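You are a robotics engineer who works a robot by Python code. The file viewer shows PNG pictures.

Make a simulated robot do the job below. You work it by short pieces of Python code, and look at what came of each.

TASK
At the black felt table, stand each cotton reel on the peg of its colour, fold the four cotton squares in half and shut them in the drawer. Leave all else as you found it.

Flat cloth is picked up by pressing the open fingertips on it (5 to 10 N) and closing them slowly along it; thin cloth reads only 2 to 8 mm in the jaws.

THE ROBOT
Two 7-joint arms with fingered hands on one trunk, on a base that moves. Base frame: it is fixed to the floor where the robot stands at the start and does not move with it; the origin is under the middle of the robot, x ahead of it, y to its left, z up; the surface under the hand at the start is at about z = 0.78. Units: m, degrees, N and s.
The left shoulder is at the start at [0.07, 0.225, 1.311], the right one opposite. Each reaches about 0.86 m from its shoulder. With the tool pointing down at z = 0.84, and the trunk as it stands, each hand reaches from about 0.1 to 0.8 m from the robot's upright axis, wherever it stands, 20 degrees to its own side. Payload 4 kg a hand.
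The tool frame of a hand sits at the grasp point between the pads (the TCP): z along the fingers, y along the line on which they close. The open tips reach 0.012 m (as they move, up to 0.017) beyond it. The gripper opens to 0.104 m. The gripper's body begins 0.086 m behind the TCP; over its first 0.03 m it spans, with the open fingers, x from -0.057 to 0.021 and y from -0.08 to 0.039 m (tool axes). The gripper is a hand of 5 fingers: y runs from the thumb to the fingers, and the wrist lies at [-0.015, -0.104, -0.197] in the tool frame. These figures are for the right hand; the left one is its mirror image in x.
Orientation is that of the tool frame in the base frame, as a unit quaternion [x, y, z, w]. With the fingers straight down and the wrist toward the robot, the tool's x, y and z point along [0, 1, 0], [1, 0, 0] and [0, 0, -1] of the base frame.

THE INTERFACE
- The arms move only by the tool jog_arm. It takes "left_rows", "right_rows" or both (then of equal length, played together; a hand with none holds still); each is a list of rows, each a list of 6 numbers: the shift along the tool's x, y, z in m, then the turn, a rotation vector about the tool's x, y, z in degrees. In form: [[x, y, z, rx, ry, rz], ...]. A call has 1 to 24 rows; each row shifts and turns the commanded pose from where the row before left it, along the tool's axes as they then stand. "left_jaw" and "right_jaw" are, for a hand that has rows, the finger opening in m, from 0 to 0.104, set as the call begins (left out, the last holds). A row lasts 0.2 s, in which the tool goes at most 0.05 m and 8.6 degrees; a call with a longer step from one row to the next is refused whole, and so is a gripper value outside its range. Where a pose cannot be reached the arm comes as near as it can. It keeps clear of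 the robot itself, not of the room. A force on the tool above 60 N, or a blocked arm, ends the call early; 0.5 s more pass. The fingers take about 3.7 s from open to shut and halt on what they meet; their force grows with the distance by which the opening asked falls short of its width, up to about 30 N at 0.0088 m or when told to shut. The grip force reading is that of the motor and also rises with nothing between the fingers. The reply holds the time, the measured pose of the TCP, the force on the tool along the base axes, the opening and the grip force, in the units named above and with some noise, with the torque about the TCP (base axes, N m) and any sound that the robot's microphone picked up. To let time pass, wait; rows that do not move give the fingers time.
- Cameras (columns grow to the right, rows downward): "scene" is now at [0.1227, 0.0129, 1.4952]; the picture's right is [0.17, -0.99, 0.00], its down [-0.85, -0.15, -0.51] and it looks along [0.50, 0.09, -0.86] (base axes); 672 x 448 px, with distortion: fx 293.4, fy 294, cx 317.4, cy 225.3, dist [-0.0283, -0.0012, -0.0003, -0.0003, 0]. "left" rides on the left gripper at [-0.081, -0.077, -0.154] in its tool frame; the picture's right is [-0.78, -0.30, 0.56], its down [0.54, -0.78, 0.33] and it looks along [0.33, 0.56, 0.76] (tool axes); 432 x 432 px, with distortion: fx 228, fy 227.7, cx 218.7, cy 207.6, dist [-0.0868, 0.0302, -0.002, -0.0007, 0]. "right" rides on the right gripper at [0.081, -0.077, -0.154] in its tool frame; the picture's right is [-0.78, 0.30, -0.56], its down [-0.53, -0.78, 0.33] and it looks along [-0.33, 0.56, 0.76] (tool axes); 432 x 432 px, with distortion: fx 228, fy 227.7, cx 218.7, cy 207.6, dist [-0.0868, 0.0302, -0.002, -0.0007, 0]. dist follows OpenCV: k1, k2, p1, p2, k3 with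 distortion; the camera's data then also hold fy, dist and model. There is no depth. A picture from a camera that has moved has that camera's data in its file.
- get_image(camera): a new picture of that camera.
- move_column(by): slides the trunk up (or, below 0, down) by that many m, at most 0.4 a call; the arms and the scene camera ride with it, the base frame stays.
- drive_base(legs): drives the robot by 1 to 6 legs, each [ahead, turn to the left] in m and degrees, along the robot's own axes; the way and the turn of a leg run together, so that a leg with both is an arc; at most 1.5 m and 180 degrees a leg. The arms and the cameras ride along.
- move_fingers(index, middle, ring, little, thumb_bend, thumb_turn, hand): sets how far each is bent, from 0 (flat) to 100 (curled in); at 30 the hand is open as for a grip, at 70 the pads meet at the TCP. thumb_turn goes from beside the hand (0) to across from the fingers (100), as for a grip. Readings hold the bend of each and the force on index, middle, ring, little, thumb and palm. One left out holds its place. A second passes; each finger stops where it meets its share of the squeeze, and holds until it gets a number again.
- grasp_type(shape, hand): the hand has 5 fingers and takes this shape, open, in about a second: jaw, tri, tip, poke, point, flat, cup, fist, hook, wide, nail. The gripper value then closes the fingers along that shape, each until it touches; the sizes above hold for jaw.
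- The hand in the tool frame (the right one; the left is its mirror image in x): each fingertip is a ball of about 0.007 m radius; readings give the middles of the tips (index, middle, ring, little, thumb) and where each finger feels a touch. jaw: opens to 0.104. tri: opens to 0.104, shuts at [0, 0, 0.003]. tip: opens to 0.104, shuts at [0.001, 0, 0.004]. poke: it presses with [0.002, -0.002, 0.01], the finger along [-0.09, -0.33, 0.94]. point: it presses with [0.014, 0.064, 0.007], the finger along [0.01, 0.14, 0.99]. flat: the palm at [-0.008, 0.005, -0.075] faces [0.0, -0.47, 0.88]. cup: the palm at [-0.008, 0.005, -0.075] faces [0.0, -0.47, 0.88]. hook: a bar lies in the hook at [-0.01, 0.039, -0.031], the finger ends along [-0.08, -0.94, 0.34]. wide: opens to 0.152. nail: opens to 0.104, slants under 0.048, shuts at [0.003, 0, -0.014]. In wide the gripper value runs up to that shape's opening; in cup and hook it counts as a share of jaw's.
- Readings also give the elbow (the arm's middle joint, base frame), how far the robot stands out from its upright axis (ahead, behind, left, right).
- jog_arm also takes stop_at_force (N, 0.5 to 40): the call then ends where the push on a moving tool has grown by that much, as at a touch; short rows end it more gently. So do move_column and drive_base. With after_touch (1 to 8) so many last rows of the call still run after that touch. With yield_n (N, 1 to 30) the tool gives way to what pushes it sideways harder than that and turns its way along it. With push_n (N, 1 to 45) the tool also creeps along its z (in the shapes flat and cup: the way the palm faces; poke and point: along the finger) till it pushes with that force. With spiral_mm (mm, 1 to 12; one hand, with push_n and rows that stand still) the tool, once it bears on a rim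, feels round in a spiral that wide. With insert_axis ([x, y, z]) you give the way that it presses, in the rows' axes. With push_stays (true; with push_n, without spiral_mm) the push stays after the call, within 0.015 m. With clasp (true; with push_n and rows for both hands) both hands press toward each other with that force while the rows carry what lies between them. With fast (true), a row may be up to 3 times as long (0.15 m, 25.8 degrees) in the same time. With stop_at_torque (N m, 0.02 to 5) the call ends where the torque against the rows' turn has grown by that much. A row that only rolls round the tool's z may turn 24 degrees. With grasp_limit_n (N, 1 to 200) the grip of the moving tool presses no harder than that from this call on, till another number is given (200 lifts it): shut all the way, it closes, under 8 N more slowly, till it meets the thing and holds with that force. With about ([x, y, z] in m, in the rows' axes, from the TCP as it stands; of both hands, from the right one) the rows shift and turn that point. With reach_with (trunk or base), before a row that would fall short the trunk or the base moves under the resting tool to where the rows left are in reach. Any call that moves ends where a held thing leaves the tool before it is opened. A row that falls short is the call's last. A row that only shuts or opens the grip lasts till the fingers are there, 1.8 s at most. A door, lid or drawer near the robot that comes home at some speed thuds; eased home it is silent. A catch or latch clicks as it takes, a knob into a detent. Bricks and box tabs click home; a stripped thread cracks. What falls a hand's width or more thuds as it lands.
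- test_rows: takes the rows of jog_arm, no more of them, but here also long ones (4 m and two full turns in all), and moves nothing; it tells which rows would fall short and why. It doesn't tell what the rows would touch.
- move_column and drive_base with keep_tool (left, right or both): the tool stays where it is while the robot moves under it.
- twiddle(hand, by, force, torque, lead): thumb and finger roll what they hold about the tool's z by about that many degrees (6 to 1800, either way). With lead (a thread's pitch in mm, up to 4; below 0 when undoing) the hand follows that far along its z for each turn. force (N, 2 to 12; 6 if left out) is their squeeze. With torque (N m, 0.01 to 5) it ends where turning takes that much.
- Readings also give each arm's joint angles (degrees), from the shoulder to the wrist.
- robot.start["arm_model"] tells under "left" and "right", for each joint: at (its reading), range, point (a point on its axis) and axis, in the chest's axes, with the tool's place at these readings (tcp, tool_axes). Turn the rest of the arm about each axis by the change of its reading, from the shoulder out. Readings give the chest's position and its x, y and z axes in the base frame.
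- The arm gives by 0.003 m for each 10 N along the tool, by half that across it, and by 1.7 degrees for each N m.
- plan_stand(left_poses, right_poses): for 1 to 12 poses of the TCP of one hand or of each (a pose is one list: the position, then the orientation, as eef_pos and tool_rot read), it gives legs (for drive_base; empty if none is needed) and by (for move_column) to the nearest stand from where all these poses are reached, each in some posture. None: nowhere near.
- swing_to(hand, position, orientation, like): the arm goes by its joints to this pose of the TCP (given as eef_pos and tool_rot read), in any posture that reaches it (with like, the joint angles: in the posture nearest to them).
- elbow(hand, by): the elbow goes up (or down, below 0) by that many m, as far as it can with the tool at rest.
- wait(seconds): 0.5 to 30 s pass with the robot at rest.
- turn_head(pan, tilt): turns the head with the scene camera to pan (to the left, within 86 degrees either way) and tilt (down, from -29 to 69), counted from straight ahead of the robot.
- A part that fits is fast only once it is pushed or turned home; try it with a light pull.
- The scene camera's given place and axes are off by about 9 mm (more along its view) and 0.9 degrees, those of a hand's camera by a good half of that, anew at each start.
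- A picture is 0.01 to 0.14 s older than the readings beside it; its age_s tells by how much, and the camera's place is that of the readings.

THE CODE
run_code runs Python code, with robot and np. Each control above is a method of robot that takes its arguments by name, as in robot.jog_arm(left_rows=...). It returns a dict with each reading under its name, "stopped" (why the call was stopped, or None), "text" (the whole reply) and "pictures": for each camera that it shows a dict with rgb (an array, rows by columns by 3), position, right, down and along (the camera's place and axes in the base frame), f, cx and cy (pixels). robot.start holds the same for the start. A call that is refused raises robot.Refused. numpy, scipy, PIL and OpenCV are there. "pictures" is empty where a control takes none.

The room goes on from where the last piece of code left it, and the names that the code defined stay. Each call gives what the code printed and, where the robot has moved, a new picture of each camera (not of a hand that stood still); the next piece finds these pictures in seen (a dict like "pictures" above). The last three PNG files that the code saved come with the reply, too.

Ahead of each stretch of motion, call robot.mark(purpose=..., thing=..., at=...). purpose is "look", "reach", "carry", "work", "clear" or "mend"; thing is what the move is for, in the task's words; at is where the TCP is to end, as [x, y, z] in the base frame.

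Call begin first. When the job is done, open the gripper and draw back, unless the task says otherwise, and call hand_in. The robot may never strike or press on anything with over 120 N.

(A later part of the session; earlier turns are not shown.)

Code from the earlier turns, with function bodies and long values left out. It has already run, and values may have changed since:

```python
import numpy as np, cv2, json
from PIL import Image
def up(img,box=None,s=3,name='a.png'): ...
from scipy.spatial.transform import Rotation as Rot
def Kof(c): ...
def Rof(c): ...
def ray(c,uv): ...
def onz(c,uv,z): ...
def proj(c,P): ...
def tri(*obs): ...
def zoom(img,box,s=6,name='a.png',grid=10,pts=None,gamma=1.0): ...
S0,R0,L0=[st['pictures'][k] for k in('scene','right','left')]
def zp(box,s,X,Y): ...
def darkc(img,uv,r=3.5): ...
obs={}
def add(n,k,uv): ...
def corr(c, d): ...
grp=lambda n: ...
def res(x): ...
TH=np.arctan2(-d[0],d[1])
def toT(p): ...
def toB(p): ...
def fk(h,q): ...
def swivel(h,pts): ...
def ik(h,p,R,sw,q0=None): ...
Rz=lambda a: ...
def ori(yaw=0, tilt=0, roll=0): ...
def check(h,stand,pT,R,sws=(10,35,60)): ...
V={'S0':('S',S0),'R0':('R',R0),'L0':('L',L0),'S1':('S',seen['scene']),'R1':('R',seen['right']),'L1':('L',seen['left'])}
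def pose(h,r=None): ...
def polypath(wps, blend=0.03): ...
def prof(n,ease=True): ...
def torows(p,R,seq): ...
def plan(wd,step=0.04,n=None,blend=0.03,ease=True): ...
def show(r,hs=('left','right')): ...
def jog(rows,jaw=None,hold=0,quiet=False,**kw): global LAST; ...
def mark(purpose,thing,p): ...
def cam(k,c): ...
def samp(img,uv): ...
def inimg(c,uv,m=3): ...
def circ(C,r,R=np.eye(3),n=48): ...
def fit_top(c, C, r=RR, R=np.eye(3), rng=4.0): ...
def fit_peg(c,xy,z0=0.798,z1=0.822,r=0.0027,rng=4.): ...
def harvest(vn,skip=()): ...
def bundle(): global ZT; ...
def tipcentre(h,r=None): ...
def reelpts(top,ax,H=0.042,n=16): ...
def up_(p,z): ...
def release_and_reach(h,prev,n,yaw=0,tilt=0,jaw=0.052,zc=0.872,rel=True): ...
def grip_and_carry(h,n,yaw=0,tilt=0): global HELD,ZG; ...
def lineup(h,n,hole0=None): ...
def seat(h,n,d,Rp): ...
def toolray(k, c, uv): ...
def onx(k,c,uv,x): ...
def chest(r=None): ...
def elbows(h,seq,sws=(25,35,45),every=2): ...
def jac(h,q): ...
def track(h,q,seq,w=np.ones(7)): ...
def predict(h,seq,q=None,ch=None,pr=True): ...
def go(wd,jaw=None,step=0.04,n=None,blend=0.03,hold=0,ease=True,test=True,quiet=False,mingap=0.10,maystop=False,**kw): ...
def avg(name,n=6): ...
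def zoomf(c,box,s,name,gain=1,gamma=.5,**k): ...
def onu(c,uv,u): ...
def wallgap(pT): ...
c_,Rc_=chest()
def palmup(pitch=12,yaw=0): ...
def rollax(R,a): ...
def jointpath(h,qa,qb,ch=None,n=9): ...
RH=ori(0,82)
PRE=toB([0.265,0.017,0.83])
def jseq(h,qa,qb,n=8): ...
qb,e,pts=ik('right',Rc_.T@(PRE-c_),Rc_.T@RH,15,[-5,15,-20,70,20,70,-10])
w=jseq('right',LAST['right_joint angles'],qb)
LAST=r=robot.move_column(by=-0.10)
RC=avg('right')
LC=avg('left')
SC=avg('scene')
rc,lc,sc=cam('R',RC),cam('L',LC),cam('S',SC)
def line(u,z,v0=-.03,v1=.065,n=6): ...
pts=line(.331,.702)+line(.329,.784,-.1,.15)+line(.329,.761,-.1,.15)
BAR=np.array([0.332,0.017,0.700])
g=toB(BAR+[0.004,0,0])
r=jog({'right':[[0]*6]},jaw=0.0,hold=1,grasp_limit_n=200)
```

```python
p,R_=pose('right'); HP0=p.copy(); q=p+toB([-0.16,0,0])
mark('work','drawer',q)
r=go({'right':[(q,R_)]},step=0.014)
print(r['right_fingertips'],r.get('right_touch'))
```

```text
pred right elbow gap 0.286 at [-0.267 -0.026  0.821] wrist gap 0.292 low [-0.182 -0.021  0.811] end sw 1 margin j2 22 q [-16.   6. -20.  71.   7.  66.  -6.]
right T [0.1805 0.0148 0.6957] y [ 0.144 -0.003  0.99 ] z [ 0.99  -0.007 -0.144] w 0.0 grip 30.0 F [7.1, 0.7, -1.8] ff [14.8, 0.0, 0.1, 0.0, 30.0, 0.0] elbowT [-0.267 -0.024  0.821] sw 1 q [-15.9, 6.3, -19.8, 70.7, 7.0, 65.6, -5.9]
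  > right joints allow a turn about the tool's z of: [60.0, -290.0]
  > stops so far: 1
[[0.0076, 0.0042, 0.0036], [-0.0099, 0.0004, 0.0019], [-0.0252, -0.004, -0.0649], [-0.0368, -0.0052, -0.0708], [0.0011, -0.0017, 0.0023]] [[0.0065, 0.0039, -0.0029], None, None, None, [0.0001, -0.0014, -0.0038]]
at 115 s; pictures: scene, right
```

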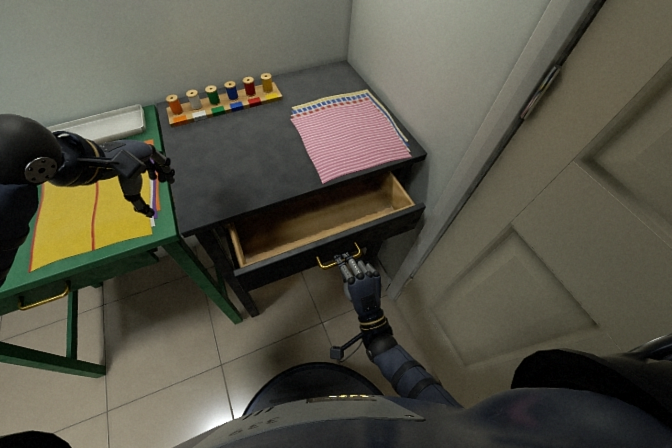

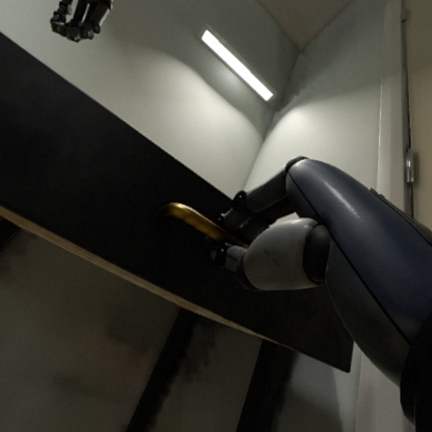

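```python
p,R_=pose('right'); q=p+toB([-0.14,0,0])
mark('work','drawer',q)
r=go({'right':[(q,R_)]},step=0.01,stop_at_force=8)
print('out by',toT(HP0-pose('right')[0]),r['right_fingertips'],r.get('right_touch'))
```

```text
pred right elbow gap 0.280 at [-0.363 -0.032  0.862] wrist gap 0.313 low [-0.268 -0.025  0.821] end sw -31 margin j2 29 q [-34.  11. -19.  78.   7.  76.  -7.]
STOPPED stopped in row 17 (right hand): the force on the tool changed by as much as was asked; the commanded pose now lies on the row's line, as far along as the tool got
right T [0.0529 0.0139 0.6949] y [ 0.139 -0.003  0.99 ] z [ 0.99  -0.006 -0.139] w 0.0 grip 30.3 F [6.2, -2.9, 0.7] ff [7.2, 0.4, 0.0, 0.1, 29.2, 0.1] elbowT [-0.353 -0.045  0.857] sw -12 q [-31.0, 13.5, -22.7, 77.4, 11.0, 76.3, -9.4]
  > right joints allow a turn about the tool's z of: [340.0, -290.0]
  > stops so far: 1
  > stopped in row 17 (right hand): the force on the tool changed by as much as was asked; the commanded pose now lies on the row's line, as far along as the tool got
out by [0.2861 0.0013 0.0021] [[0.01, 0.0029, 0.0035], [-0.0107, -0.0021, 0.0009], [-0.0252, -0.004, -0.0649], [-0.0368, -0.0052, -0.0708], [0.0003, -0.0007, 0.001]] [[0.0119, 0.0076, -0.012], [-0.0083, 0.008, -0.0113], None, None, [0.0007, -0.0013, -0.0066]]
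at 121 s; pictures: scene, right
```

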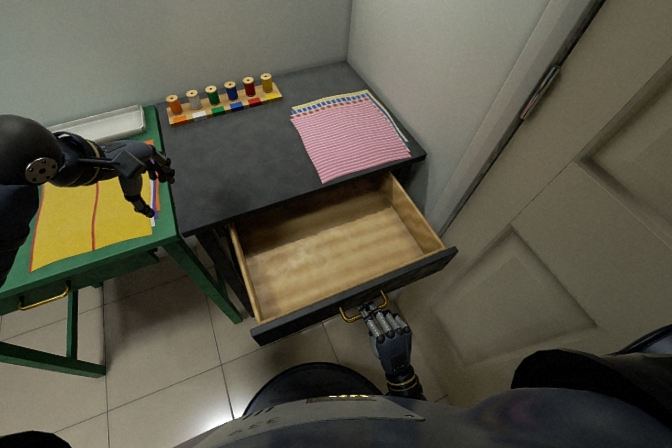

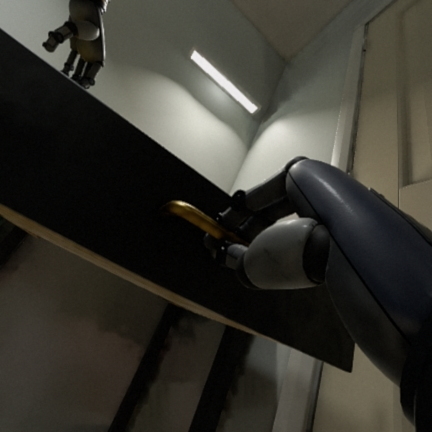

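```python
SD=avg('scene');LD=avg('left'); sd,ld=cam('S',SD),cam('L',LD)
zoomf(SD,(215,160,470,355),4.5,'a.png',gain=1.3,gamma=.65)
zoomf(LD,(230,0,432,330),3.5,'b.png',gain=1.3,gamma=.65)
zoomf(SD,(280,80,430,195),7,'c.png',gain=1,gamma=.9)
```

```text
at 121 s; pictures: a.png, b.png, c.png
```

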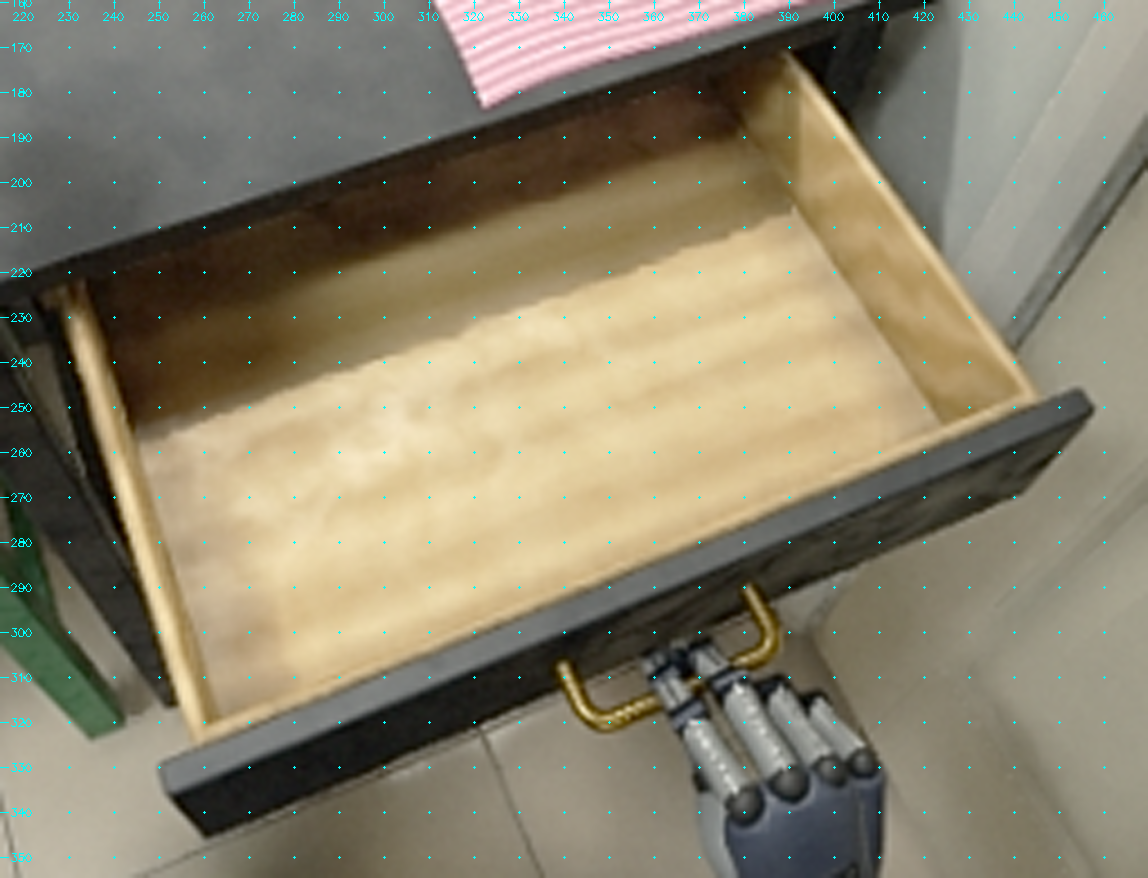

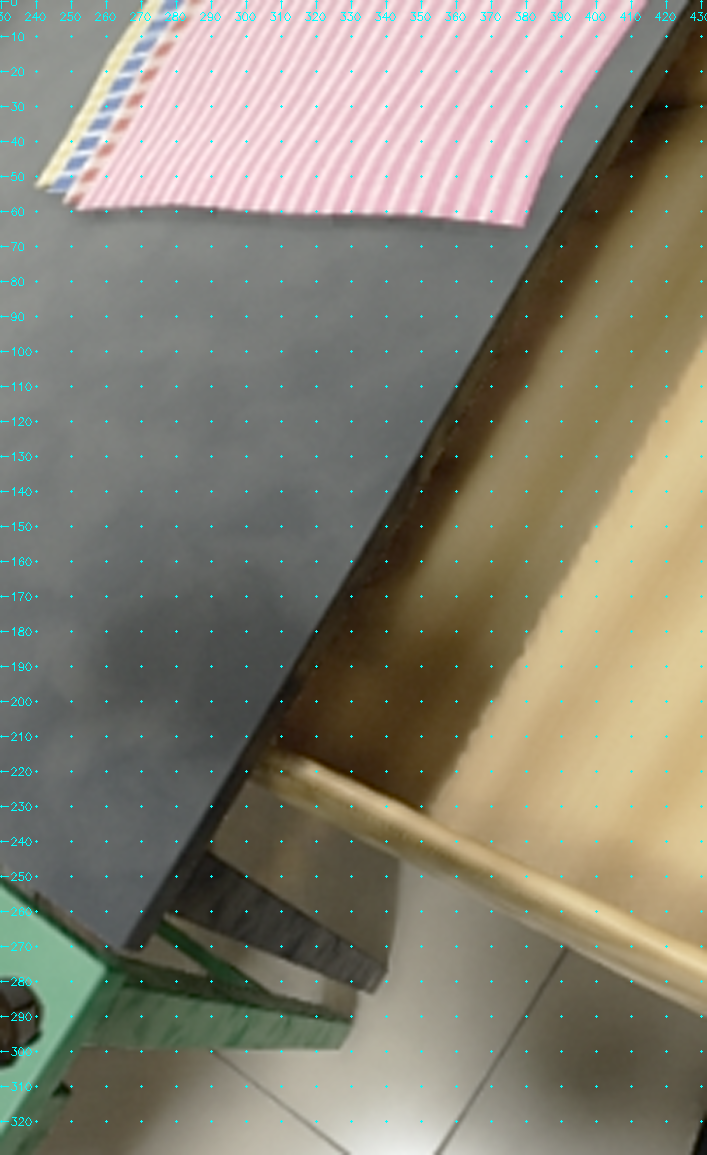

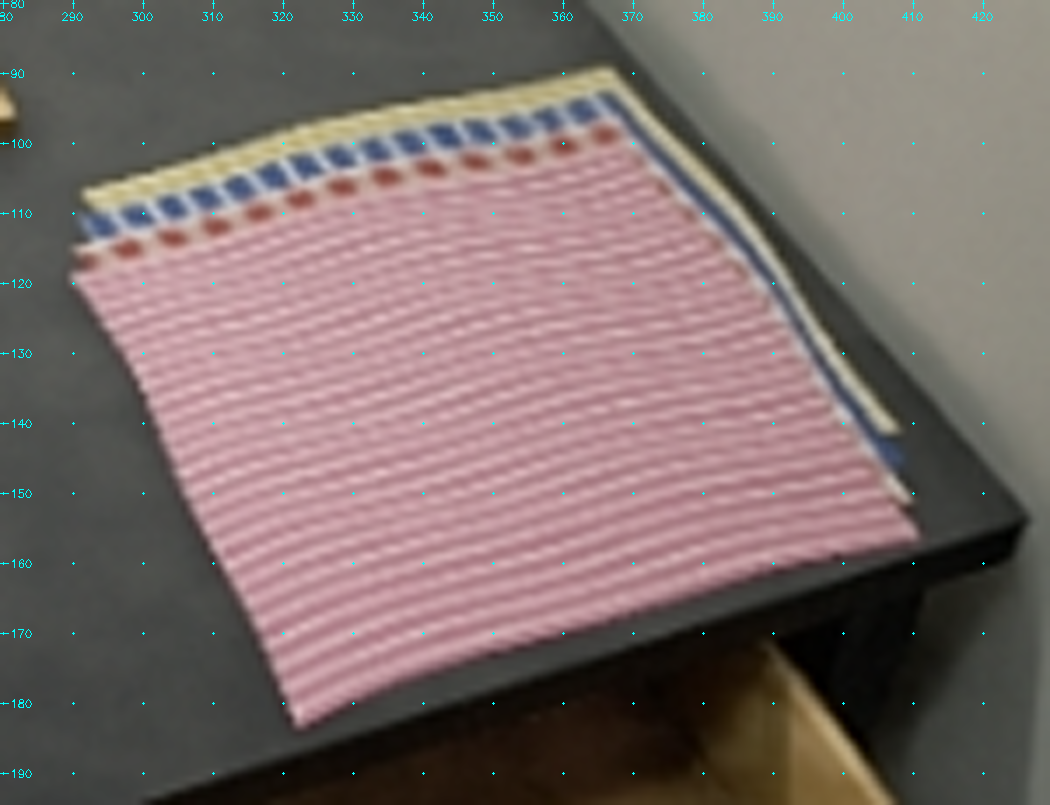

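```python
def onv(c,uv,v):
    o,d=ray(c,uv); o,d=toT(o),toT(d); return o+d*(v-o[1])/d[1]
B=(215,160); f=lambda X,Y: zp(B,4.5,X,Y)
uF=0.361-0.283
print('front top outer L,R',onu(sd,f(160,787),uF),onu(sd,f(1092,410),uF),'bottom',onu(sd,f(206,837),uF),onu(sd,f(1020,490),uF))
for z in(0.745,):
    print('front top inner',toT(onz(sd,f(160,764),z)),toT(onz(sd,f(1082,390),z)))
for z in(0.735,0.745): print(z,'rim inner corners',toT(onz(sd,f(212,722),z)),toT(onz(sd,f(1022,394),z)),'rim back',toT(onz(sd,f(82,290),z)),toT(onz(sd,f(785,58),z)), 'left cam',toT(onz(ld,zp((230,0),3.5,500,845),z)))
for v in(-0.19,-0.197): print('floor right',onv(sd,f(940,424),v),onv(sd,f(795,207),v),onv(sd,f(722,95),v))
print('floor shadow edge L',[ (toT(onz(sd,f(150,437),z)),toT(onz(ld,zp((230,0),3.5,445,795),z))) for z in(.66,.67)])
B=(280,80); f=lambda X,Y: zp(B,7,X,Y)
for n,X,z in[('pink fl',(297,727),.784),('pink fr',(920,538),.784),('red fr',(911,503),.784),('blue fr',(905,464),.784),('yel fr',(902,432),.783),('pink bl',(70,274),.789),('red bl',(74,248),.787),('blue bl',(80,217),.785),('yel bl',(84,190),.783),('yel br',(610,68),.783),('tab fr',(1028,519),.78)]: print(n,toT(onz(sd,f(*X),z)))
r2=cam('R',V['R3'][1])
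for n,a,b in[('pink bl',(234.5,240.8),(70,274)),('red bl',(241.5,232.5),(74,248)),('blue bl',(249.8,224.5),(80,217)),('yel bl',(254.8,218.2),(84,190))]:
    P,e=tri((r2,a),(sd,f(*b)),(cam('L',L0),{'p':(398.6,64),'r':(393.2,58.3),'b':(388.5,51),'y':(383.4,46)}[n[0]])); print(n,toT(P),e)
P,e=tri((sd,f(297,727)),(ld,zp((230,0),3.5,524,227)),(cam('R',R0),obs['pink_fl']['R'])); print('pink fl',toT(P),e)
```

```text
front top outer L,R [0.078  0.2551 0.7426] [ 0.078  -0.2301  0.7366] bottom [0.078  0.2542 0.6283] [ 0.078  -0.2269  0.6414]
front top inner [0.0866 0.2522 0.745 ] [ 0.087  -0.2265  0.745 ]
0.735 rim inner corners [0.0985 0.2271 0.735 ] [ 0.0999 -0.2033  0.735 ] rim back [0.3442 0.2266 0.735 ] [ 0.3471 -0.2055  0.735 ] left cam [0.2421 0.2237 0.735 ]
0.745 rim inner corners [0.0953 0.2264 0.745 ] [ 0.0968 -0.1968  0.745 ] rim back [0.3369 0.2259 0.745 ] [ 0.3398 -0.1989  0.745 ] left cam [0.241  0.2256 0.745 ]
floor right [ 0.1212 -0.19    0.6727] [ 0.2824 -0.19    0.6731] [ 0.3778 -0.19    0.6756]
floor right [ 0.1251 -0.197   0.6604] [ 0.2893 -0.197   0.6608] [ 0.3865 -0.197   0.6633]
floor shadow edge L [(array([0.2873, 0.2198, 0.66  ]), array([0.2813, 0.1992, 0.66  ])), (array([0.2818, 0.2192, 0.67  ]), array([0.2795, 0.2013, 0.67  ]))]
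pink fl [ 0.3415 -0.0047  0.784 ]
pink fr [ 0.3387 -0.2548  0.784 ]
red fr [ 0.3557 -0.2616  0.784 ]
blue fr [ 0.3748 -0.2709  0.784 ]
yel fr [ 0.3914 -0.2802  0.783 ]
pink bl [ 0.5944 -0.0106  0.789 ]
red bl [ 0.6121 -0.0184  0.787 ]
blue bl [ 0.633  -0.0282  0.785 ]
yel bl [ 0.6523 -0.0367  0.783 ]
yel br [ 0.6468 -0.2862  0.783 ]
tab fr [ 0.3351 -0.3017  0.78  ]
pink bl [ 0.59   -0.009   0.7921] [0.0005, 0.0006, 0.0001]
red bl [ 0.6086 -0.0171  0.7894] [0.0003, 0.0004, 0.0003]
blue bl [ 0.628  -0.0268  0.7888] [0.0005, 0.0, 0.0005]
yel bl [ 0.6458 -0.0343  0.7869] [0.0007, 0.0009, 0.0002]
pink fl [ 0.3385 -0.0037  0.7873] [0.0003, 0.0003, 0.0005]
at 121 s; pictures: none, as the robot has not moved
```

```python
def oriL(yaw,roll,tilt=0): return ori(yaw,tilt,-roll)   # roll>0: wrist leans outward
def oriR(yaw,roll,tilt=0): return ori(yaw,tilt,roll)
print('left wrist offset',toT(oriL(-15,15)@[.015,-.104,-.197]),'cam',toT(oriL(-15,15)@[-.081,-.077,-.154]))
print('right wrist offset',toT(oriR(0,10)@[-.015,-.104,-.197]),'cam',toT(oriR(0,10)@[.081,-.077,-.154]))
```

```text
left wrist offset [-0.0835  0.0902  0.1864] cam [-0.0843 -0.0171  0.1697]
right wrist offset [-0.104  -0.049   0.1914] cam [-0.077   0.053   0.1657]
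at 121 s; pictures: none, as the robot has not moved
```

```python
RLp=oriL(-15,12); RRp=oriR(-5,0)
poses={'left':[([.465,-.045,.795],RLp),([.52,-.07,.79],RLp),([.465,-.045,.93],RLp),([.19,.06,.90],RLp),([.18,.06,.78],RLp),([.28,.06,.675],RLp)],
       'right':[([.465,-.215,.795],RRp),([.52,-.23,.79],RRp),([.465,-.215,.93],RRp),([.19,-.11,.90],RRp),([.18,-.11,.78],RRp),([.28,-.11,.675],RRp)]}
def evalstand(stand,sws={'left':55,'right':25}):
    u0,v0,hd,zs=stand; Rc=Rz(np.degrees(TH)+hd); c=toB([u0,v0,zs]); print('stand',stand)
    for h in poses:
        q=[40,10,-50,80,10,-70,40]
        for pT,R in poses[h]:
            q,e,pts=ik(h,Rc.T@(toB(pT)-c),Rc.T@R,sws[h],q); E=toT(c+Rc@pts[3])
            print('  ',h[0],pT,'err %.0f'%e,np.round(q),'wrist(robot)',np.round(pts[5],2),'elbow(robot)',np.round(pts[3],2),'gap %.2f'%wallgap(E),'z %.2f'%E[2])
for s_ in[(-.115,.194,-22,1.1425),(-.11,.15,-15,1.1425),(-.11,.19,-26,1.19)]: evalstand(s_)
pl=lambda h:[[*map(float,toB(p)),*map(float,Rot.from_matrix(R).as_quat())] for p,R in poses[h]]
print(robot.plan_stand(left_poses=pl('left'),right_poses=pl('right'))['text'])
```

```text
stand (-0.115, 0.194, -22, 1.1425)
   l [0.465, -0.045, 0.795] err 0 [ 53.  14. -64.  82.  23. -72.  70.] wrist(robot) [ 0.52  0.04 -0.16] elbow(robot) [ 0.33  0.29 -0.19] gap 0.63 z 0.95
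   l [0.52, -0.07, 0.79] err 0 [ 58.   8. -63.  64.  26. -64.  63.] wrist(robot) [ 0.58  0.04 -0.16] elbow(robot) [ 0.35  0.25 -0.17] gap 0.59 z 0.97
   l [0.465, -0.045, 0.93] err 0 [ 64.  14. -58.  89.  32. -88.  68.] wrist(robot) [ 0.52  0.04 -0.02] elbow(robot) [ 0.37  0.29 -0.13] gap 0.62 z 1.01
   l [0.19, 0.06, 0.9] err 1 [  68.   16.  -88.  141.   34. -115.  120.] wrist(robot) [ 0.22  0.03 -0.05] elbow(robot) [ 0.37  0.3  -0.12] gap 0.63 z 1.02
   l [0.18, 0.06, 0.78] err 0 [  43.   21.  -93.  132.    3. -105.  107.] wrist(robot) [ 0.21  0.03 -0.17] elbow(robot) [ 0.28  0.33 -0.23] gap 0.68 z 0.91
   l [0.28, 0.06, 0.675] err 0 [ 31.  29. -80. 111.  -1. -76.  94.] wrist(robot) [ 0.31  0.07 -0.28] elbow(robot) [ 0.23  0.37 -0.25] gap 0.74 z 0.89
   r [0.465, -0.215, 0.795] err 0 [ 43.  12. -23.  70.  25. -70.   0.] wrist(robot) [ 0.6  -0.21 -0.15] elbow(robot) [ 0.3  -0.29 -0.22] gap 0.13 z 0.92
   r [0.52, -0.23, 0.79] err 0 [ 55.   7. -25.  47.  27. -60.  -5.] wrist(robot) [ 0.65 -0.2  -0.16] elbow(robot) [ 0.35 -0.26 -0.18] gap 0.12 z 0.97
   r [0.465, -0.215, 0.93] err 0 [ 54.  13. -22.  77.  28. -87.   3.] wrist(robot) [ 0.6  -0.21 -0.02] elbow(robot) [ 0.34 -0.29 -0.17] gap 0.11 z 0.97
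   r [0.19, -0.11, 0.9] err 0 [  15.   22.  -13.  144.   27. -111.   19.] wrist(robot) [ 0.3  -0.21 -0.05] elbow(robot) [ 0.17 -0.35 -0.29] gap 0.12 z 0.85
   r [0.18, -0.11, 0.78] err 0 [ -8.  23. -14. 136.  15. -84.  11.] wrist(robot) [ 0.29 -0.22 -0.17] elbow(robot) [ 0.05 -0.35 -0.31] gap 0.17 z 0.84
   r [0.28, -0.11, 0.675] err 0 [  4.  19. -25. 106.  11. -65.  13.] wrist(robot) [ 0.38 -0.18 -0.27] elbow(robot) [ 0.11 -0.32 -0.31] gap 0.16 z 0.83
stand (-0.11, 0.15, -15, 1.1425)
   l [0.465, -0.045, 0.795] err 0 [ 53.  12. -66.  83.  24. -71.  67.] wrist(robot) [ 0.5   0.02 -0.16] elbow(robot) [ 0.34  0.28 -0.19] gap 0.62 z 0.95
   l [0.52, -0.07, 0.79] err 0 [ 58.   5. -65.  65.  28. -63.  60.] wrist(robot) [ 0.56  0.01 -0.16] elbow(robot) [ 0.35  0.24 -0.17] gap 0.58 z 0.97
   l [0.465, -0.045, 0.93] err 0 [ 64.  12. -59.  90.  33. -86.  65.] wrist(robot) [ 0.5   0.02 -0.02] elbow(robot) [ 0.37  0.27 -0.13] gap 0.61 z 1.01
   l [0.19, 0.06, 0.9] err 3 [  64.   17.  -86.  144.   32. -115.  112.] wrist(robot) [ 0.21  0.04 -0.05] elbow(robot) [ 0.36  0.3  -0.14] gap 0.64 z 1.00
   l [0.18, 0.06, 0.78] err 0 [  42.   24.  -95.  135.    2. -102.  103.] wrist(robot) [ 0.2   0.04 -0.17] elbow(robot) [ 0.28  0.34 -0.23] gap 0.69 z 0.91
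   l [0.28, 0.06, 0.675] err 0 [ 31.  30. -81. 112.  -1. -73.  89.] wrist(robot) [ 0.3   0.07 -0.28] elbow(robot) [ 0.22  0.37 -0.25] gap 0.74 z 0.89
   r [0.465, -0.215, 0.795] err 0 [ 35.  17. -18.  84.  22. -75.   7.] wrist(robot) [ 0.55 -0.24 -0.15] elbow(robot) [ 0.27 -0.31 -0.25] gap 0.09 z 0.89
   r [0.52, -0.23, 0.79] err 0 [ 44.  14. -21.  66.  23. -68.   3.] wrist(robot) [ 0.61 -0.24 -0.16] elbow(robot) [ 0.31 -0.3  -0.22] gap 0.09 z 0.92
   r [0.465, -0.215, 0.93] err 0 [ 47.  18. -18.  90.  26. -93.   9.] wrist(robot) [ 0.55 -0.24 -0.02] elbow(robot) [ 0.31 -0.32 -0.2 ] gap 0.07 z 0.94
   r [0.19, -0.11, 0.9] err 30 [  22.   32.  -22.  144.   35. -115.   38.] wrist(robot) [ 0.3  -0.21 -0.04] elbow(robot) [ 0.19 -0.39 -0.26] gap 0.03 z 0.89
   r [0.18, -0.11, 0.78] err 0 [-16.  24. -16. 143.   7. -84.  20.] wrist(robot) [ 0.25 -0.21 -0.17] elbow(robot) [ 0.01 -0.36 -0.3 ] gap 0.12 z 0.85
   r [0.28, -0.11, 0.675] err 0 [ -2.  21. -25. 113.   5. -67.  22.] wrist(robot) [ 0.34 -0.18 -0.27] elbow(robot) [ 0.08 -0.33 -0.31] gap 0.12 z 0.83
stand (-0.11, 0.19, -26, 1.19)
   l [0.465, -0.045, 0.795] err 0 [ 47.  19. -63.  83.  18. -69.  73.] wrist(robot) [ 0.51  0.08 -0.21] elbow(robot) [ 0.31  0.31 -0.21] gap 0.63 z 0.98
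   l [0.52, -0.07, 0.79] err 0 [ 52.  13. -62.  66.  22. -60.  66.] wrist(robot) [ 0.57  0.08 -0.21] elbow(robot) [ 0.33  0.28 -0.19] gap 0.59 z 1.00
   l [0.465, -0.045, 0.93] err 0 [ 57.  20. -58.  94.  28. -85.  70.] wrist(robot) [ 0.51  0.08 -0.07] elbow(robot) [ 0.34  0.32 -0.16] gap 0.62 z 1.03
   l [0.19, 0.06, 0.9] err 1 [  58.   22.  -92.  142.   20. -115.  118.] wrist(robot) [ 0.21  0.05 -0.1 ] elbow(robot) [ 0.33  0.33 -0.17] gap 0.63 z 1.02
   l [0.18, 0.06, 0.78] err 0 [  39.   26.  -97.  129.   -3. -100.  112.] wrist(robot) [ 0.2   0.05 -0.22] elbow(robot) [ 0.26  0.35 -0.24] gap 0.68 z 0.95
   l [0.28, 0.06, 0.675] err 0 [ 26.  31. -79. 106.  -7. -71.  99.] wrist(robot) [ 0.29  0.09 -0.33] elbow(robot) [ 0.2   0.38 -0.26] gap 0.73 z 0.93
   r [0.465, -0.215, 0.795] err 0 [ 43.   8. -27.  61.  25. -62.  -2.] wrist(robot) [ 0.6  -0.16 -0.2 ] elbow(robot) [ 0.31 -0.26 -0.23] gap 0.13 z 0.96
   r [0.52, -0.23, 0.79] err 0 [ 57.   1. -28.  32.  29. -49.  -9.] wrist(robot) [ 0.66 -0.15 -0.2 ] elbow(robot) [ 0.36 -0.22 -0.16] gap 0.13 z 1.03
   r [0.465, -0.215, 0.93] err 0 [ 52.   9. -25.  73.  27. -80.   2.] wrist(robot) [ 0.6  -0.16 -0.06] elbow(robot) [ 0.34 -0.27 -0.19] gap 0.11 z 1.00
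   r [0.19, -0.11, 0.9] err 0 [   9.   22.  -20.  140.   21. -101.   16.] wrist(robot) [ 0.31 -0.19 -0.09] elbow(robot) [ 0.14 -0.34 -0.3 ] gap 0.14 z 0.89
   r [0.18, -0.11, 0.78] err 0 [ -8.  23. -21. 128.  12. -75.  11.] wrist(robot) [ 0.3  -0.19 -0.21] elbow(robot) [ 0.05 -0.35 -0.31] gap 0.17 z 0.88
   r [0.28, -0.11, 0.675] err 0 [  7.  17. -32.  96.  10. -57.  13.] wrist(robot) [ 0.39 -0.15 -0.32] elbow(robot) [ 0.12 -0.31 -0.31] gap 0.17 z 0.88
legs: [[0.0, -14.0], [0.3092, 0.0], [0.0, 14.0]]
by: 0.2
at 121 s; pictures: scene
```

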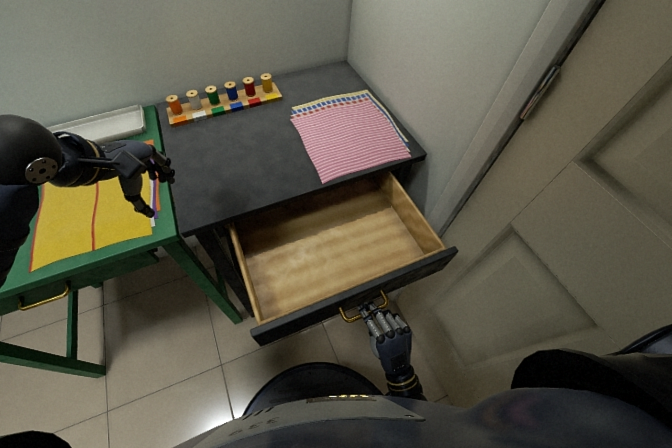

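```python
def trace(h,seq,every=3):
    for p,R in seq[::every]+seq[-1:]:
        sx=1 if h=='right' else -1
        print('   tcp',np.round(toT(p),3),'cam',np.round(toT(p+R@[.081*sx,-.077,-.154]),3),'thumbbase',np.round(toT(p+R@[0,-.08,-.09]),3),'thumb',np.round(toT(p+R@[0,-.055,-.04]),3))
wpR=[(toB([0.018,0.014,0.697]),ori(0,82)),(toB([0.02,0.005,0.80]),ori(0,60)),(toB([0.14,-0.02,0.85]),ori(0,28)),(toB([0.29,-0.05,0.86]),ori(6,5))]
rows,seq=plan({'right':wpR},0.04,blend=0.03); print(len(rows['right'])); predict('right',seq['right']); trace('right',seq['right'],2)
print(robot.test_rows(right_rows=rows['right'][:24])['text'])
```

```text
15
  pred right elbow gap 0.242 at [-0.457 -0.07   0.958] wrist gap 0.210 low [-0.17   0.013  0.814] end sw -4 margin j4 -2 q [ 20.  -4.  -2. 115.   8. -95. -14.]
   tcp [0.042 0.014 0.696] cam [-0.121  0.096  0.641] thumbbase [-0.059  0.014  0.629] thumb [-0.006  0.014  0.647]
   tcp [0.019 0.011 0.731] cam [-0.15   0.092  0.698] thumbbase [-0.089  0.011  0.678] thumb [-0.034  0.011  0.689]
   tcp [0.022 0.005 0.791] cam [-0.15   0.086  0.797] thumbbase [-0.095  0.005  0.764] thumb [-0.039  0.005  0.762]
   tcp [ 0.064 -0.004  0.818] cam [-0.102  0.077  0.863] thumbbase [-0.057 -0.004  0.818] thumb [-0.003 -0.004  0.804]
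   tcp [ 0.113 -0.014  0.839] cam [-0.038  0.067  0.92 ] thumbbase [-0.004 -0.014  0.866] thumb [ 0.045 -0.014  0.84 ]
   tcp [ 0.175 -0.027  0.852] cam [0.043 0.051 0.965] thumbbase [ 0.067 -0.029  0.905] thumb [ 0.109 -0.029  0.868]
   tcp [ 0.252 -0.042  0.857] cam [0.141 0.031 0.994] thumbbase [ 0.156 -0.05   0.931] thumb [ 0.19  -0.047  0.886]
   tcp [ 0.29 -0.05  0.86] cam [0.192 0.021 1.007] thumbbase [ 0.203 -0.059  0.943] thumb [ 0.232 -0.056  0.895]
   tcp [ 0.29 -0.05  0.86] cam [0.192 0.021 1.007] thumbbase [ 0.203 -0.059  0.943] thumb [ 0.232 -0.056  0.895]
right hand would fall short: row 9, 10, 11, 12, 13, 14, 15 (row 9: joint 4 at its end (1 is at the shoulder); short by 0.018 m and 5.0 degrees; another posture of the arm reaches the last pose; with reach_with the robot looks for a place from which the rows are in reach)
right fingertips at the last pose, as now bent (base frame): [[0.291, 0.004, 0.861], [0.291, -0.017, 0.863], [0.287, -0.033, 0.929], [0.289, -0.045, 0.935], [0.289, -0.006, 0.863]]
at 121 s; pictures: scene
```

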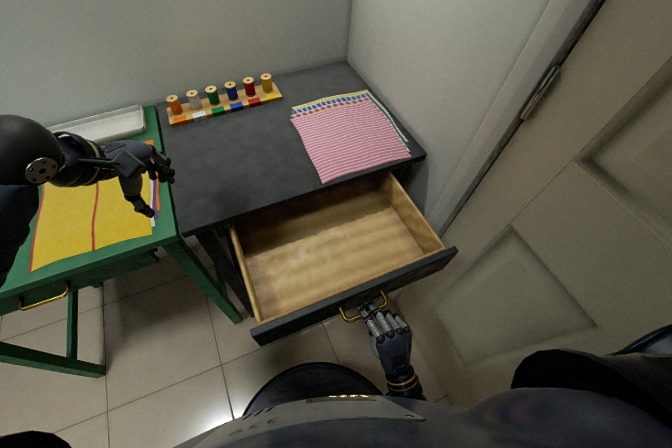

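```python
wpR=[(toB([0.018,0.014,0.697]),ori(0,82)),(toB([0.022,0.005,0.80]),ori(0,70)),(toB([0.19,-0.02,0.85]),ori(0,48)),(toB([0.34,-0.055,0.85]),ori(8,6))]
rows,seq=plan({'right':wpR},0.04,blend=0.03); predict('right',seq['right']); trace('right',seq['right'],2)
t=robot.test_rows(right_rows=rows['right'][:24])['text']; print(t.split('\n')[0])
if t.startswith('every'):
    mark('clear','drawer handle',wpR[0][0])
    jog({'right':[[0]*6]},jaw=0.03,hold=1)
    mark('reach','pink cotton square',toB([0.465,-0.215,0.80]))
    r=go({'right':wpR},jaw=0.05,step=0.04,blend=0.03)
```

```text
pred right elbow gap 0.240 at [-0.443 -0.072  0.94 ] wrist gap 0.201 low [-0.204  0.004  0.813] end sw 1 margin j4 10 q [ 26.  -1.  -4. 104.  13. -88. -13.]
   tcp [0.042 0.014 0.696] cam [-0.121  0.096  0.641] thumbbase [-0.058  0.014  0.629] thumb [-0.005  0.014  0.647]
   tcp [0.02  0.01  0.738] cam [-0.148  0.091  0.697] thumbbase [-0.086  0.01   0.68 ] thumb [-0.032  0.01   0.693]
   tcp [0.037 0.003 0.802] cam [-0.135  0.084  0.787] thumbbase [-0.076  0.003  0.761] thumb [-0.021  0.003  0.766]
   tcp [ 0.107 -0.008  0.825] cam [-0.065  0.073  0.839] thumbbase [-0.012 -0.008  0.803] thumb [ 0.044 -0.008  0.799]
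   tcp [ 0.178 -0.018  0.846] cam [0.011 0.063 0.887] thumbbase [ 0.057 -0.018  0.843] thumb [ 0.111 -0.018  0.83 ]
   tcp [ 0.228 -0.029  0.85 ] cam [0.07  0.048 0.925] thumbbase [ 0.11  -0.033  0.873] thumb [ 0.16  -0.031  0.848]
   tcp [ 0.273 -0.039  0.85 ] cam [0.132 0.032 0.956] thumbbase [ 0.163 -0.047  0.898] thumb [ 0.206 -0.044  0.863]
   tcp [ 0.318 -0.05   0.85 ] cam [0.201 0.019 0.984] thumbbase [ 0.221 -0.061  0.921] thumb [ 0.256 -0.057  0.877]
   tcp [ 0.34  -0.055  0.85 ] cam [0.237 0.012 0.995] thumbbase [ 0.252 -0.067  0.931] thumb [ 0.282 -0.063  0.884]
   tcp [ 0.34  -0.055  0.85 ] cam [0.237 0.012 0.995] thumbbase [ 0.252 -0.067  0.931] thumb [ 0.282 -0.063  0.884]
every row is in reach
right T [0.0535 0.0146 0.6944] y [ 0.136 -0.002  0.991] z [ 0.991 -0.005 -0.136] w 0.0316 grip 0.0 F [-0.8, -1.9, -0.2] ff [0.0, 0.0, 0.0, 0.0, 0.0, 0.0] elbowT [-0.351 -0.045  0.856] sw -12 q [-30.7, 13.4, -22.8, 76.9, 10.8, 76.4, -9.4]
  > right joints allow a turn about the tool's z of: [340.0, -290.0]
  > stops so far: 1
  pred right elbow gap 0.241 at [-0.444 -0.071  0.939] wrist gap 0.201 low [-0.204  0.004  0.813] end sw 1 margin j4 10 q [ 26.  -1.  -4. 103.  13. -88. -13.]
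right T [ 0.3363 -0.0542  0.8546] y [0.985 0.141 0.099] z [ 0.097  0.016 -0.995] w 0.0495 grip 0.0 F [-1.0, -0.3, 0.0] ff [0.1, 0.1, 0.0, 0.0, 0.1, 0.0] elbowT [-0.04  -0.128  0.87 ] sw 21 q [29.0, 14.0, -17.2, 104.2, 23.6, -84.0, 2.2]
  > right joints allow a turn about the tool's z of: [90.0, -180.0]
  > stops so far: 1
at 128 s; pictures: scene, right
```

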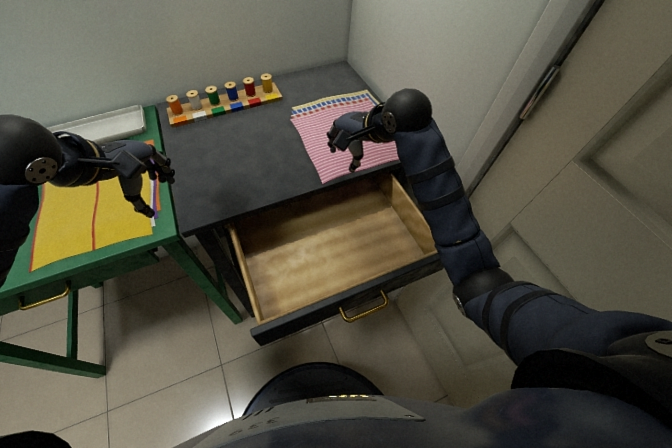

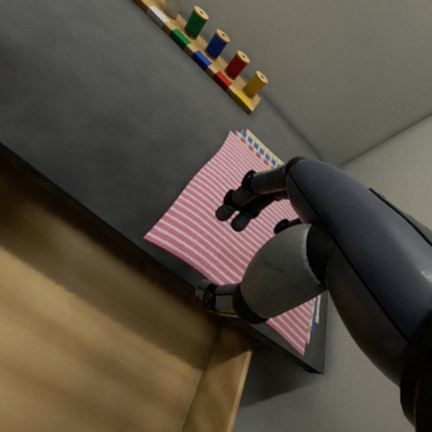

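```python
mark('reach','pink cotton square',toB([0.36,-0.155,0.885]))
LAST=r=robot.drive_base(legs=[[0.08,-9]]); print(r['stopped'])
assert not r['stopped']
LAST=r=robot.move_column(by=0.03)
LAST=r=robot.grasp_type(shape='tip',hand='left'); show(r); print(r['robot x, y, heading'],toT(r['chest position']),r['left_fingertips'],r['right_fingertips'])
```

```text
None
left T [0.405  0.2123 0.9512] y [ 0.779 -0.627  0.002] z [ 0.001 -0.002 -1.   ] w 0.0998 grip 0.1 F [0.3, 0.8, -2.0] ff [0.0, 0.1, 0.0, 0.0, 0.1, 0.0] elbowT [0.243 0.535 0.98 ] sw 50 q [31.1, 45.7, -21.8, 127.6, 46.8, -92.6, 28.5]
right T [ 0.3646 -0.16    0.8841] y [ 0.995 -0.014  0.102] z [ 0.102  0.001 -0.995] w 0.0495 grip 0.1 F [-1.1, -0.3, 0.3] ff [0.0, 0.0, 0.0, 0.0, 0.0, 0.1] elbowT [-0.02  -0.173  0.899] sw 21 q [28.9, 13.8, -17.2, 104.2, 23.5, -83.8, 2.2]
  > stops so far: 1
[-0.1547, 0.1734, -14.8] [-0.1259  0.1958  1.1718] [[0.0005, 0.0549, 0.0028], [0.0086, -0.0035, -0.0443], [0.025, -0.0075, -0.0498], [0.036, -0.0088, -0.0571], [0.0002, -0.059, 0.0018]] [[0.0095, 0.032, 0.0035], [-0.0094, 0.0312, 0.0039], [-0.0252, -0.0068, -0.0563], [-0.0374, -0.0084, -0.0624], [-0.0009, -0.0325, 0.0028]]
at 131 s; pictures: scene, right, left
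```

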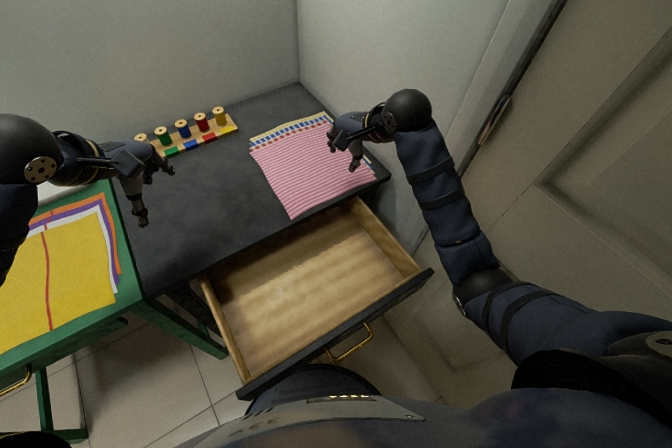

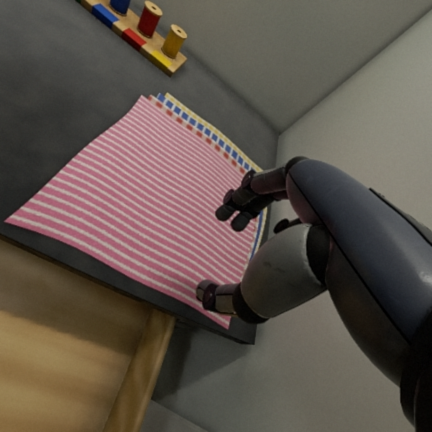

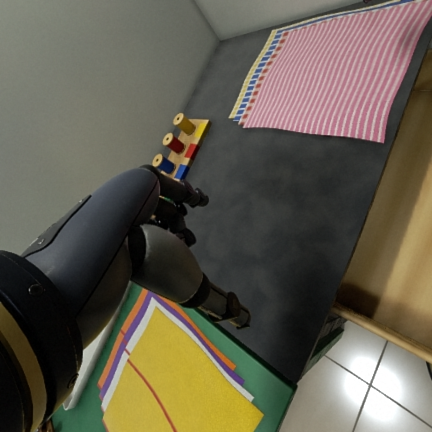

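```python
def ortho(c,z,u0,u1,v0,v1,res=0.0005,gamma=.8,gain=1.,grid=0.02,marks=None):
    us=np.arange(u1,u0,-res); vs=np.arange(v1,v0,-res); U,Vv=np.meshgrid(us,vs,indexing='ij')
    cs,sn=np.cos(TH),np.sin(TH); P=np.stack([cs*U-sn*Vv,sn*U+cs*Vv,np.full_like(U,z)],-1).reshape(-1,3)
    q=(P-np.array(c['position']))@Rof(c); x,y=q[:,0]/q[:,2],q[:,1]/q[:,2]; k1,k2,p1,p2,k3=c['dist']; r2=x*x+y*y; f=1+k1*r2+k2*r2*r2
    mx=c['f']*(x*f+2*p1*x*y+p2*(r2+2*x*x))+c['cx']; my=c['fy']*(y*f+p1*(r2+2*y*y)+2*p2*x*y)+c['cy']; mx[(q[:,2]<.02)|(r2>3.5)]=-99
    im=cv2.remap(c['rgb'],mx.reshape(U.shape).astype(np.float32),my.reshape(U.shape).astype(np.float32),cv2.INTER_CUBIC)
    im=(255*np.clip(im*gain/255.,0,1)**gamma).astype(np.uint8).copy()
    if grid:
        for u in np.arange(np.ceil(u0/grid),u1/grid)*grid:
            Y=int(round((u1-u)/res)); cv2.putText(im,'%d'%round(u*1000),(1,Y+4),0,0.36,(0,255,255),1)
            for v in np.arange(np.ceil(v0/grid),v1/grid)*grid: cv2.circle(im,(int(round((v1-v)/res)),Y),1,(0,255,255),-1)
        for i,v in enumerate(np.arange(np.ceil(v0/grid),v1/grid)*grid):
            if grid/res>30 or i%2==0: cv2.putText(im,'%d'%round(v*1000),(int((v1-v)/res)-14,10),0,0.36,(0,255,255),1)
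    for m in (marks if marks is not None else []): cv2.drawMarker(im,(int(round((v1-m[1])/res)),int(round((u1-m[0])/res))),(0,255,0),cv2.MARKER_CROSS,11,1)
    return im
def save(ims,name): Image.fromarray(np.hstack(ims) if isinstance(ims,list) else ims).save(name)
def cams(n=2): return {k:cam(k,avg(nm,n)) for k,nm in(('S','scene'),('L','left'),('R','right'))}
C=cams()
save([ortho(C[k],0.789,.31,.68,-.33,.03) for k in 'LR'],'a.png')
save([ortho(C['S'],0.789,.31,.68,-.33,.03),ortho(cam('R',R0),0.789,.31,.68,-.33,.03)],'b.png')
```

```text
at 131 s; pictures: a.png, b.png
```

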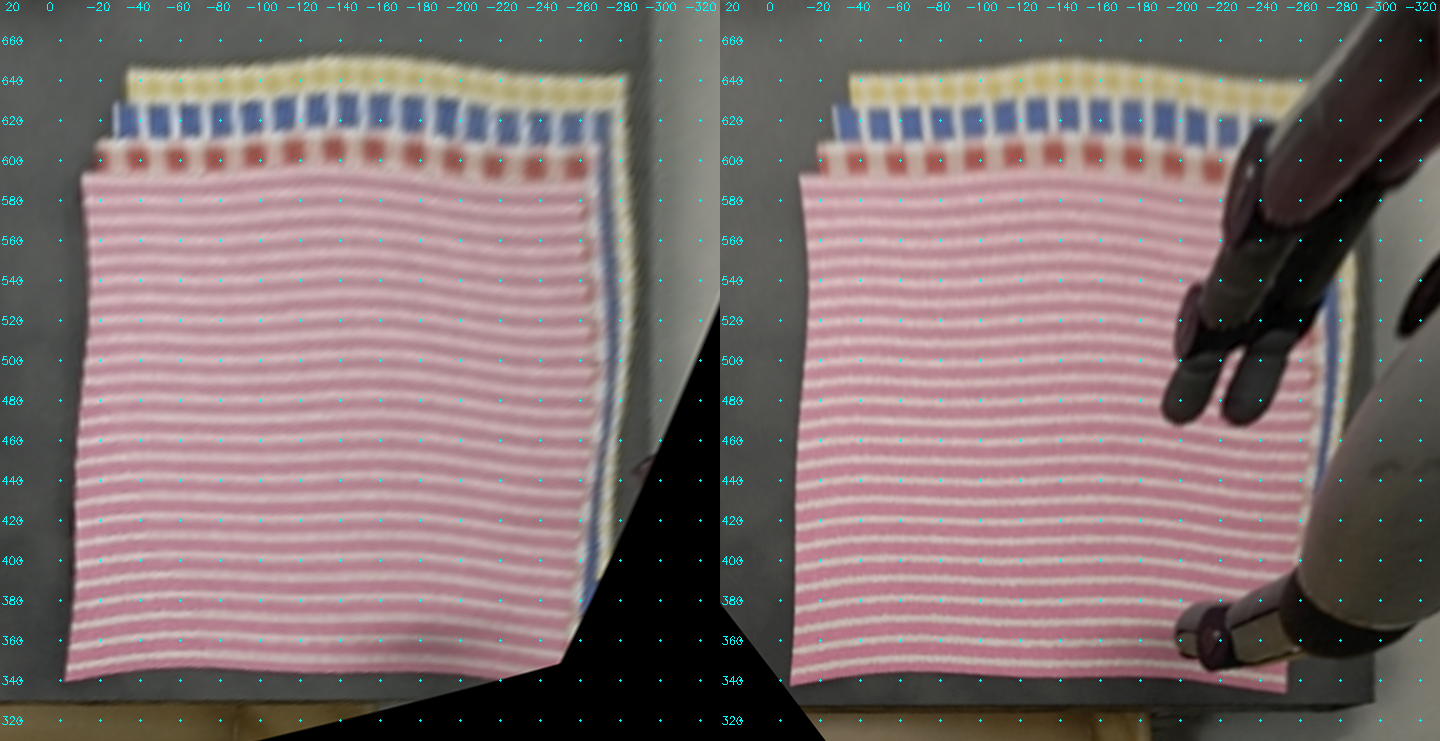

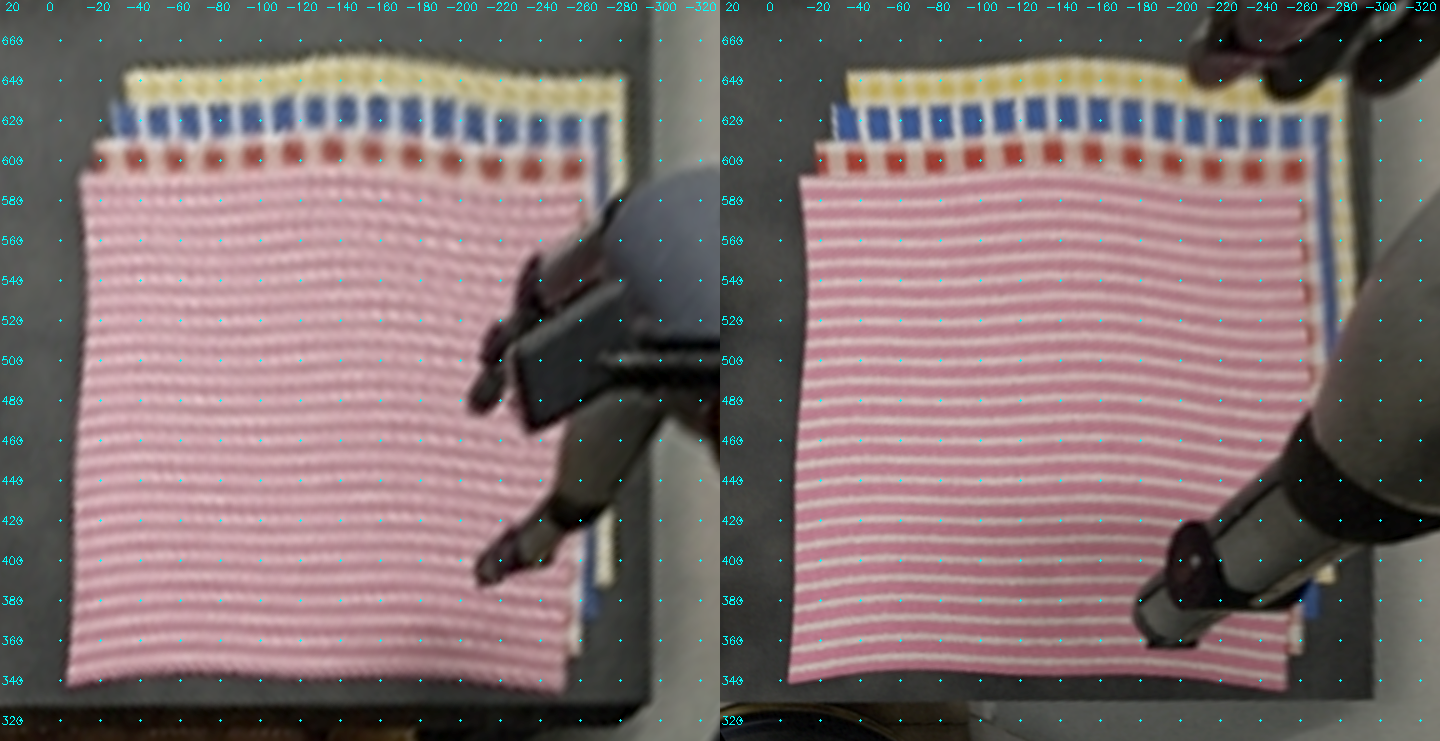

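```python
RLp=oriL(0,20); RRp=oriR(0,0)
PL=np.array([0.468,-0.046,0.0]); PR=np.array([0.4645,-0.220,0.0])
wd={'left':[(toB(PL+[0,0.02,0.86]),RLp),(toB(PL+[0,0,0.812]),RLp)],'right':[(toB(PR+[-0.01,0.005,0.85]),RRp),(toB(PR+[0,0,0.812]),RRp)]}
rows,seq=plan(wd); predict('left',seq['left'])
mark('reach','pink cotton square',toB(PR+[0,0,0.799]))
r=go(wd,jaw=0.05,step=0.035); print(r['left_fingertips'],r['right_fingertips'])
```

```text
pred left elbow gap 0.591 at [0.224 0.303 0.917] wrist gap 0.341 low [0.224 0.303 0.917] end sw 27 margin j4 17 q [ 37.   4. -40.  81.   1. -75.  70.]
  pred right elbow gap 0.132 at [ 0.037 -0.18   0.938] wrist gap 0.070 low [-0.016 -0.174  0.901] end sw 20 margin j6 32 q [ 45.   9. -19.  62.  27. -67. -11.]
left T [ 0.4677 -0.046   0.812 ] y [1.    0.004 0.002] z [ 0.003 -0.342 -0.94 ] w 0.0498 grip 0.0 F [0.2, 1.3, -0.2] ff [0.0, 0.1, 0.0, 0.0, 0.0, 0.0] elbowT [0.233 0.309 0.923] sw 31 q [38.4, 5.8, -43.6, 81.4, 2.8, -74.7, 73.3]
right T [ 0.4641 -0.2202  0.8117] y [ 1.    -0.002  0.003] z [ 0.003 -0.    -1.   ] w 0.0495 grip 0.0 F [0.1, 0.2, 1.3] ff [0.0, 0.0, 0.0, 0.0, 0.0, 0.2] elbowT [ 0.055 -0.193  0.963] sw 28 q [46.7, 12.3, -26.3, 62.0, 31.6, -64.9, -6.6]
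  > left joints allow a turn about the tool's z of: [140.0, -70.0]
  > right joints allow a turn about the tool's z of: [90.0, -40.0]
  > stops so far: 1
[[-0.0004, 0.0325, 0.0037], [0.0084, -0.003, -0.0469], [0.0251, -0.0074, -0.055], [0.0355, -0.0082, -0.0615], [0.0, -0.0325, 0.0029]] [[0.0095, 0.032, 0.0035], [-0.0094, 0.0312, 0.0039], [-0.0252, -0.0068, -0.0563], [-0.0374, -0.0084, -0.0624], [-0.0009, -0.0325, 0.0028]]
at 134 s; pictures: scene, right, left
```

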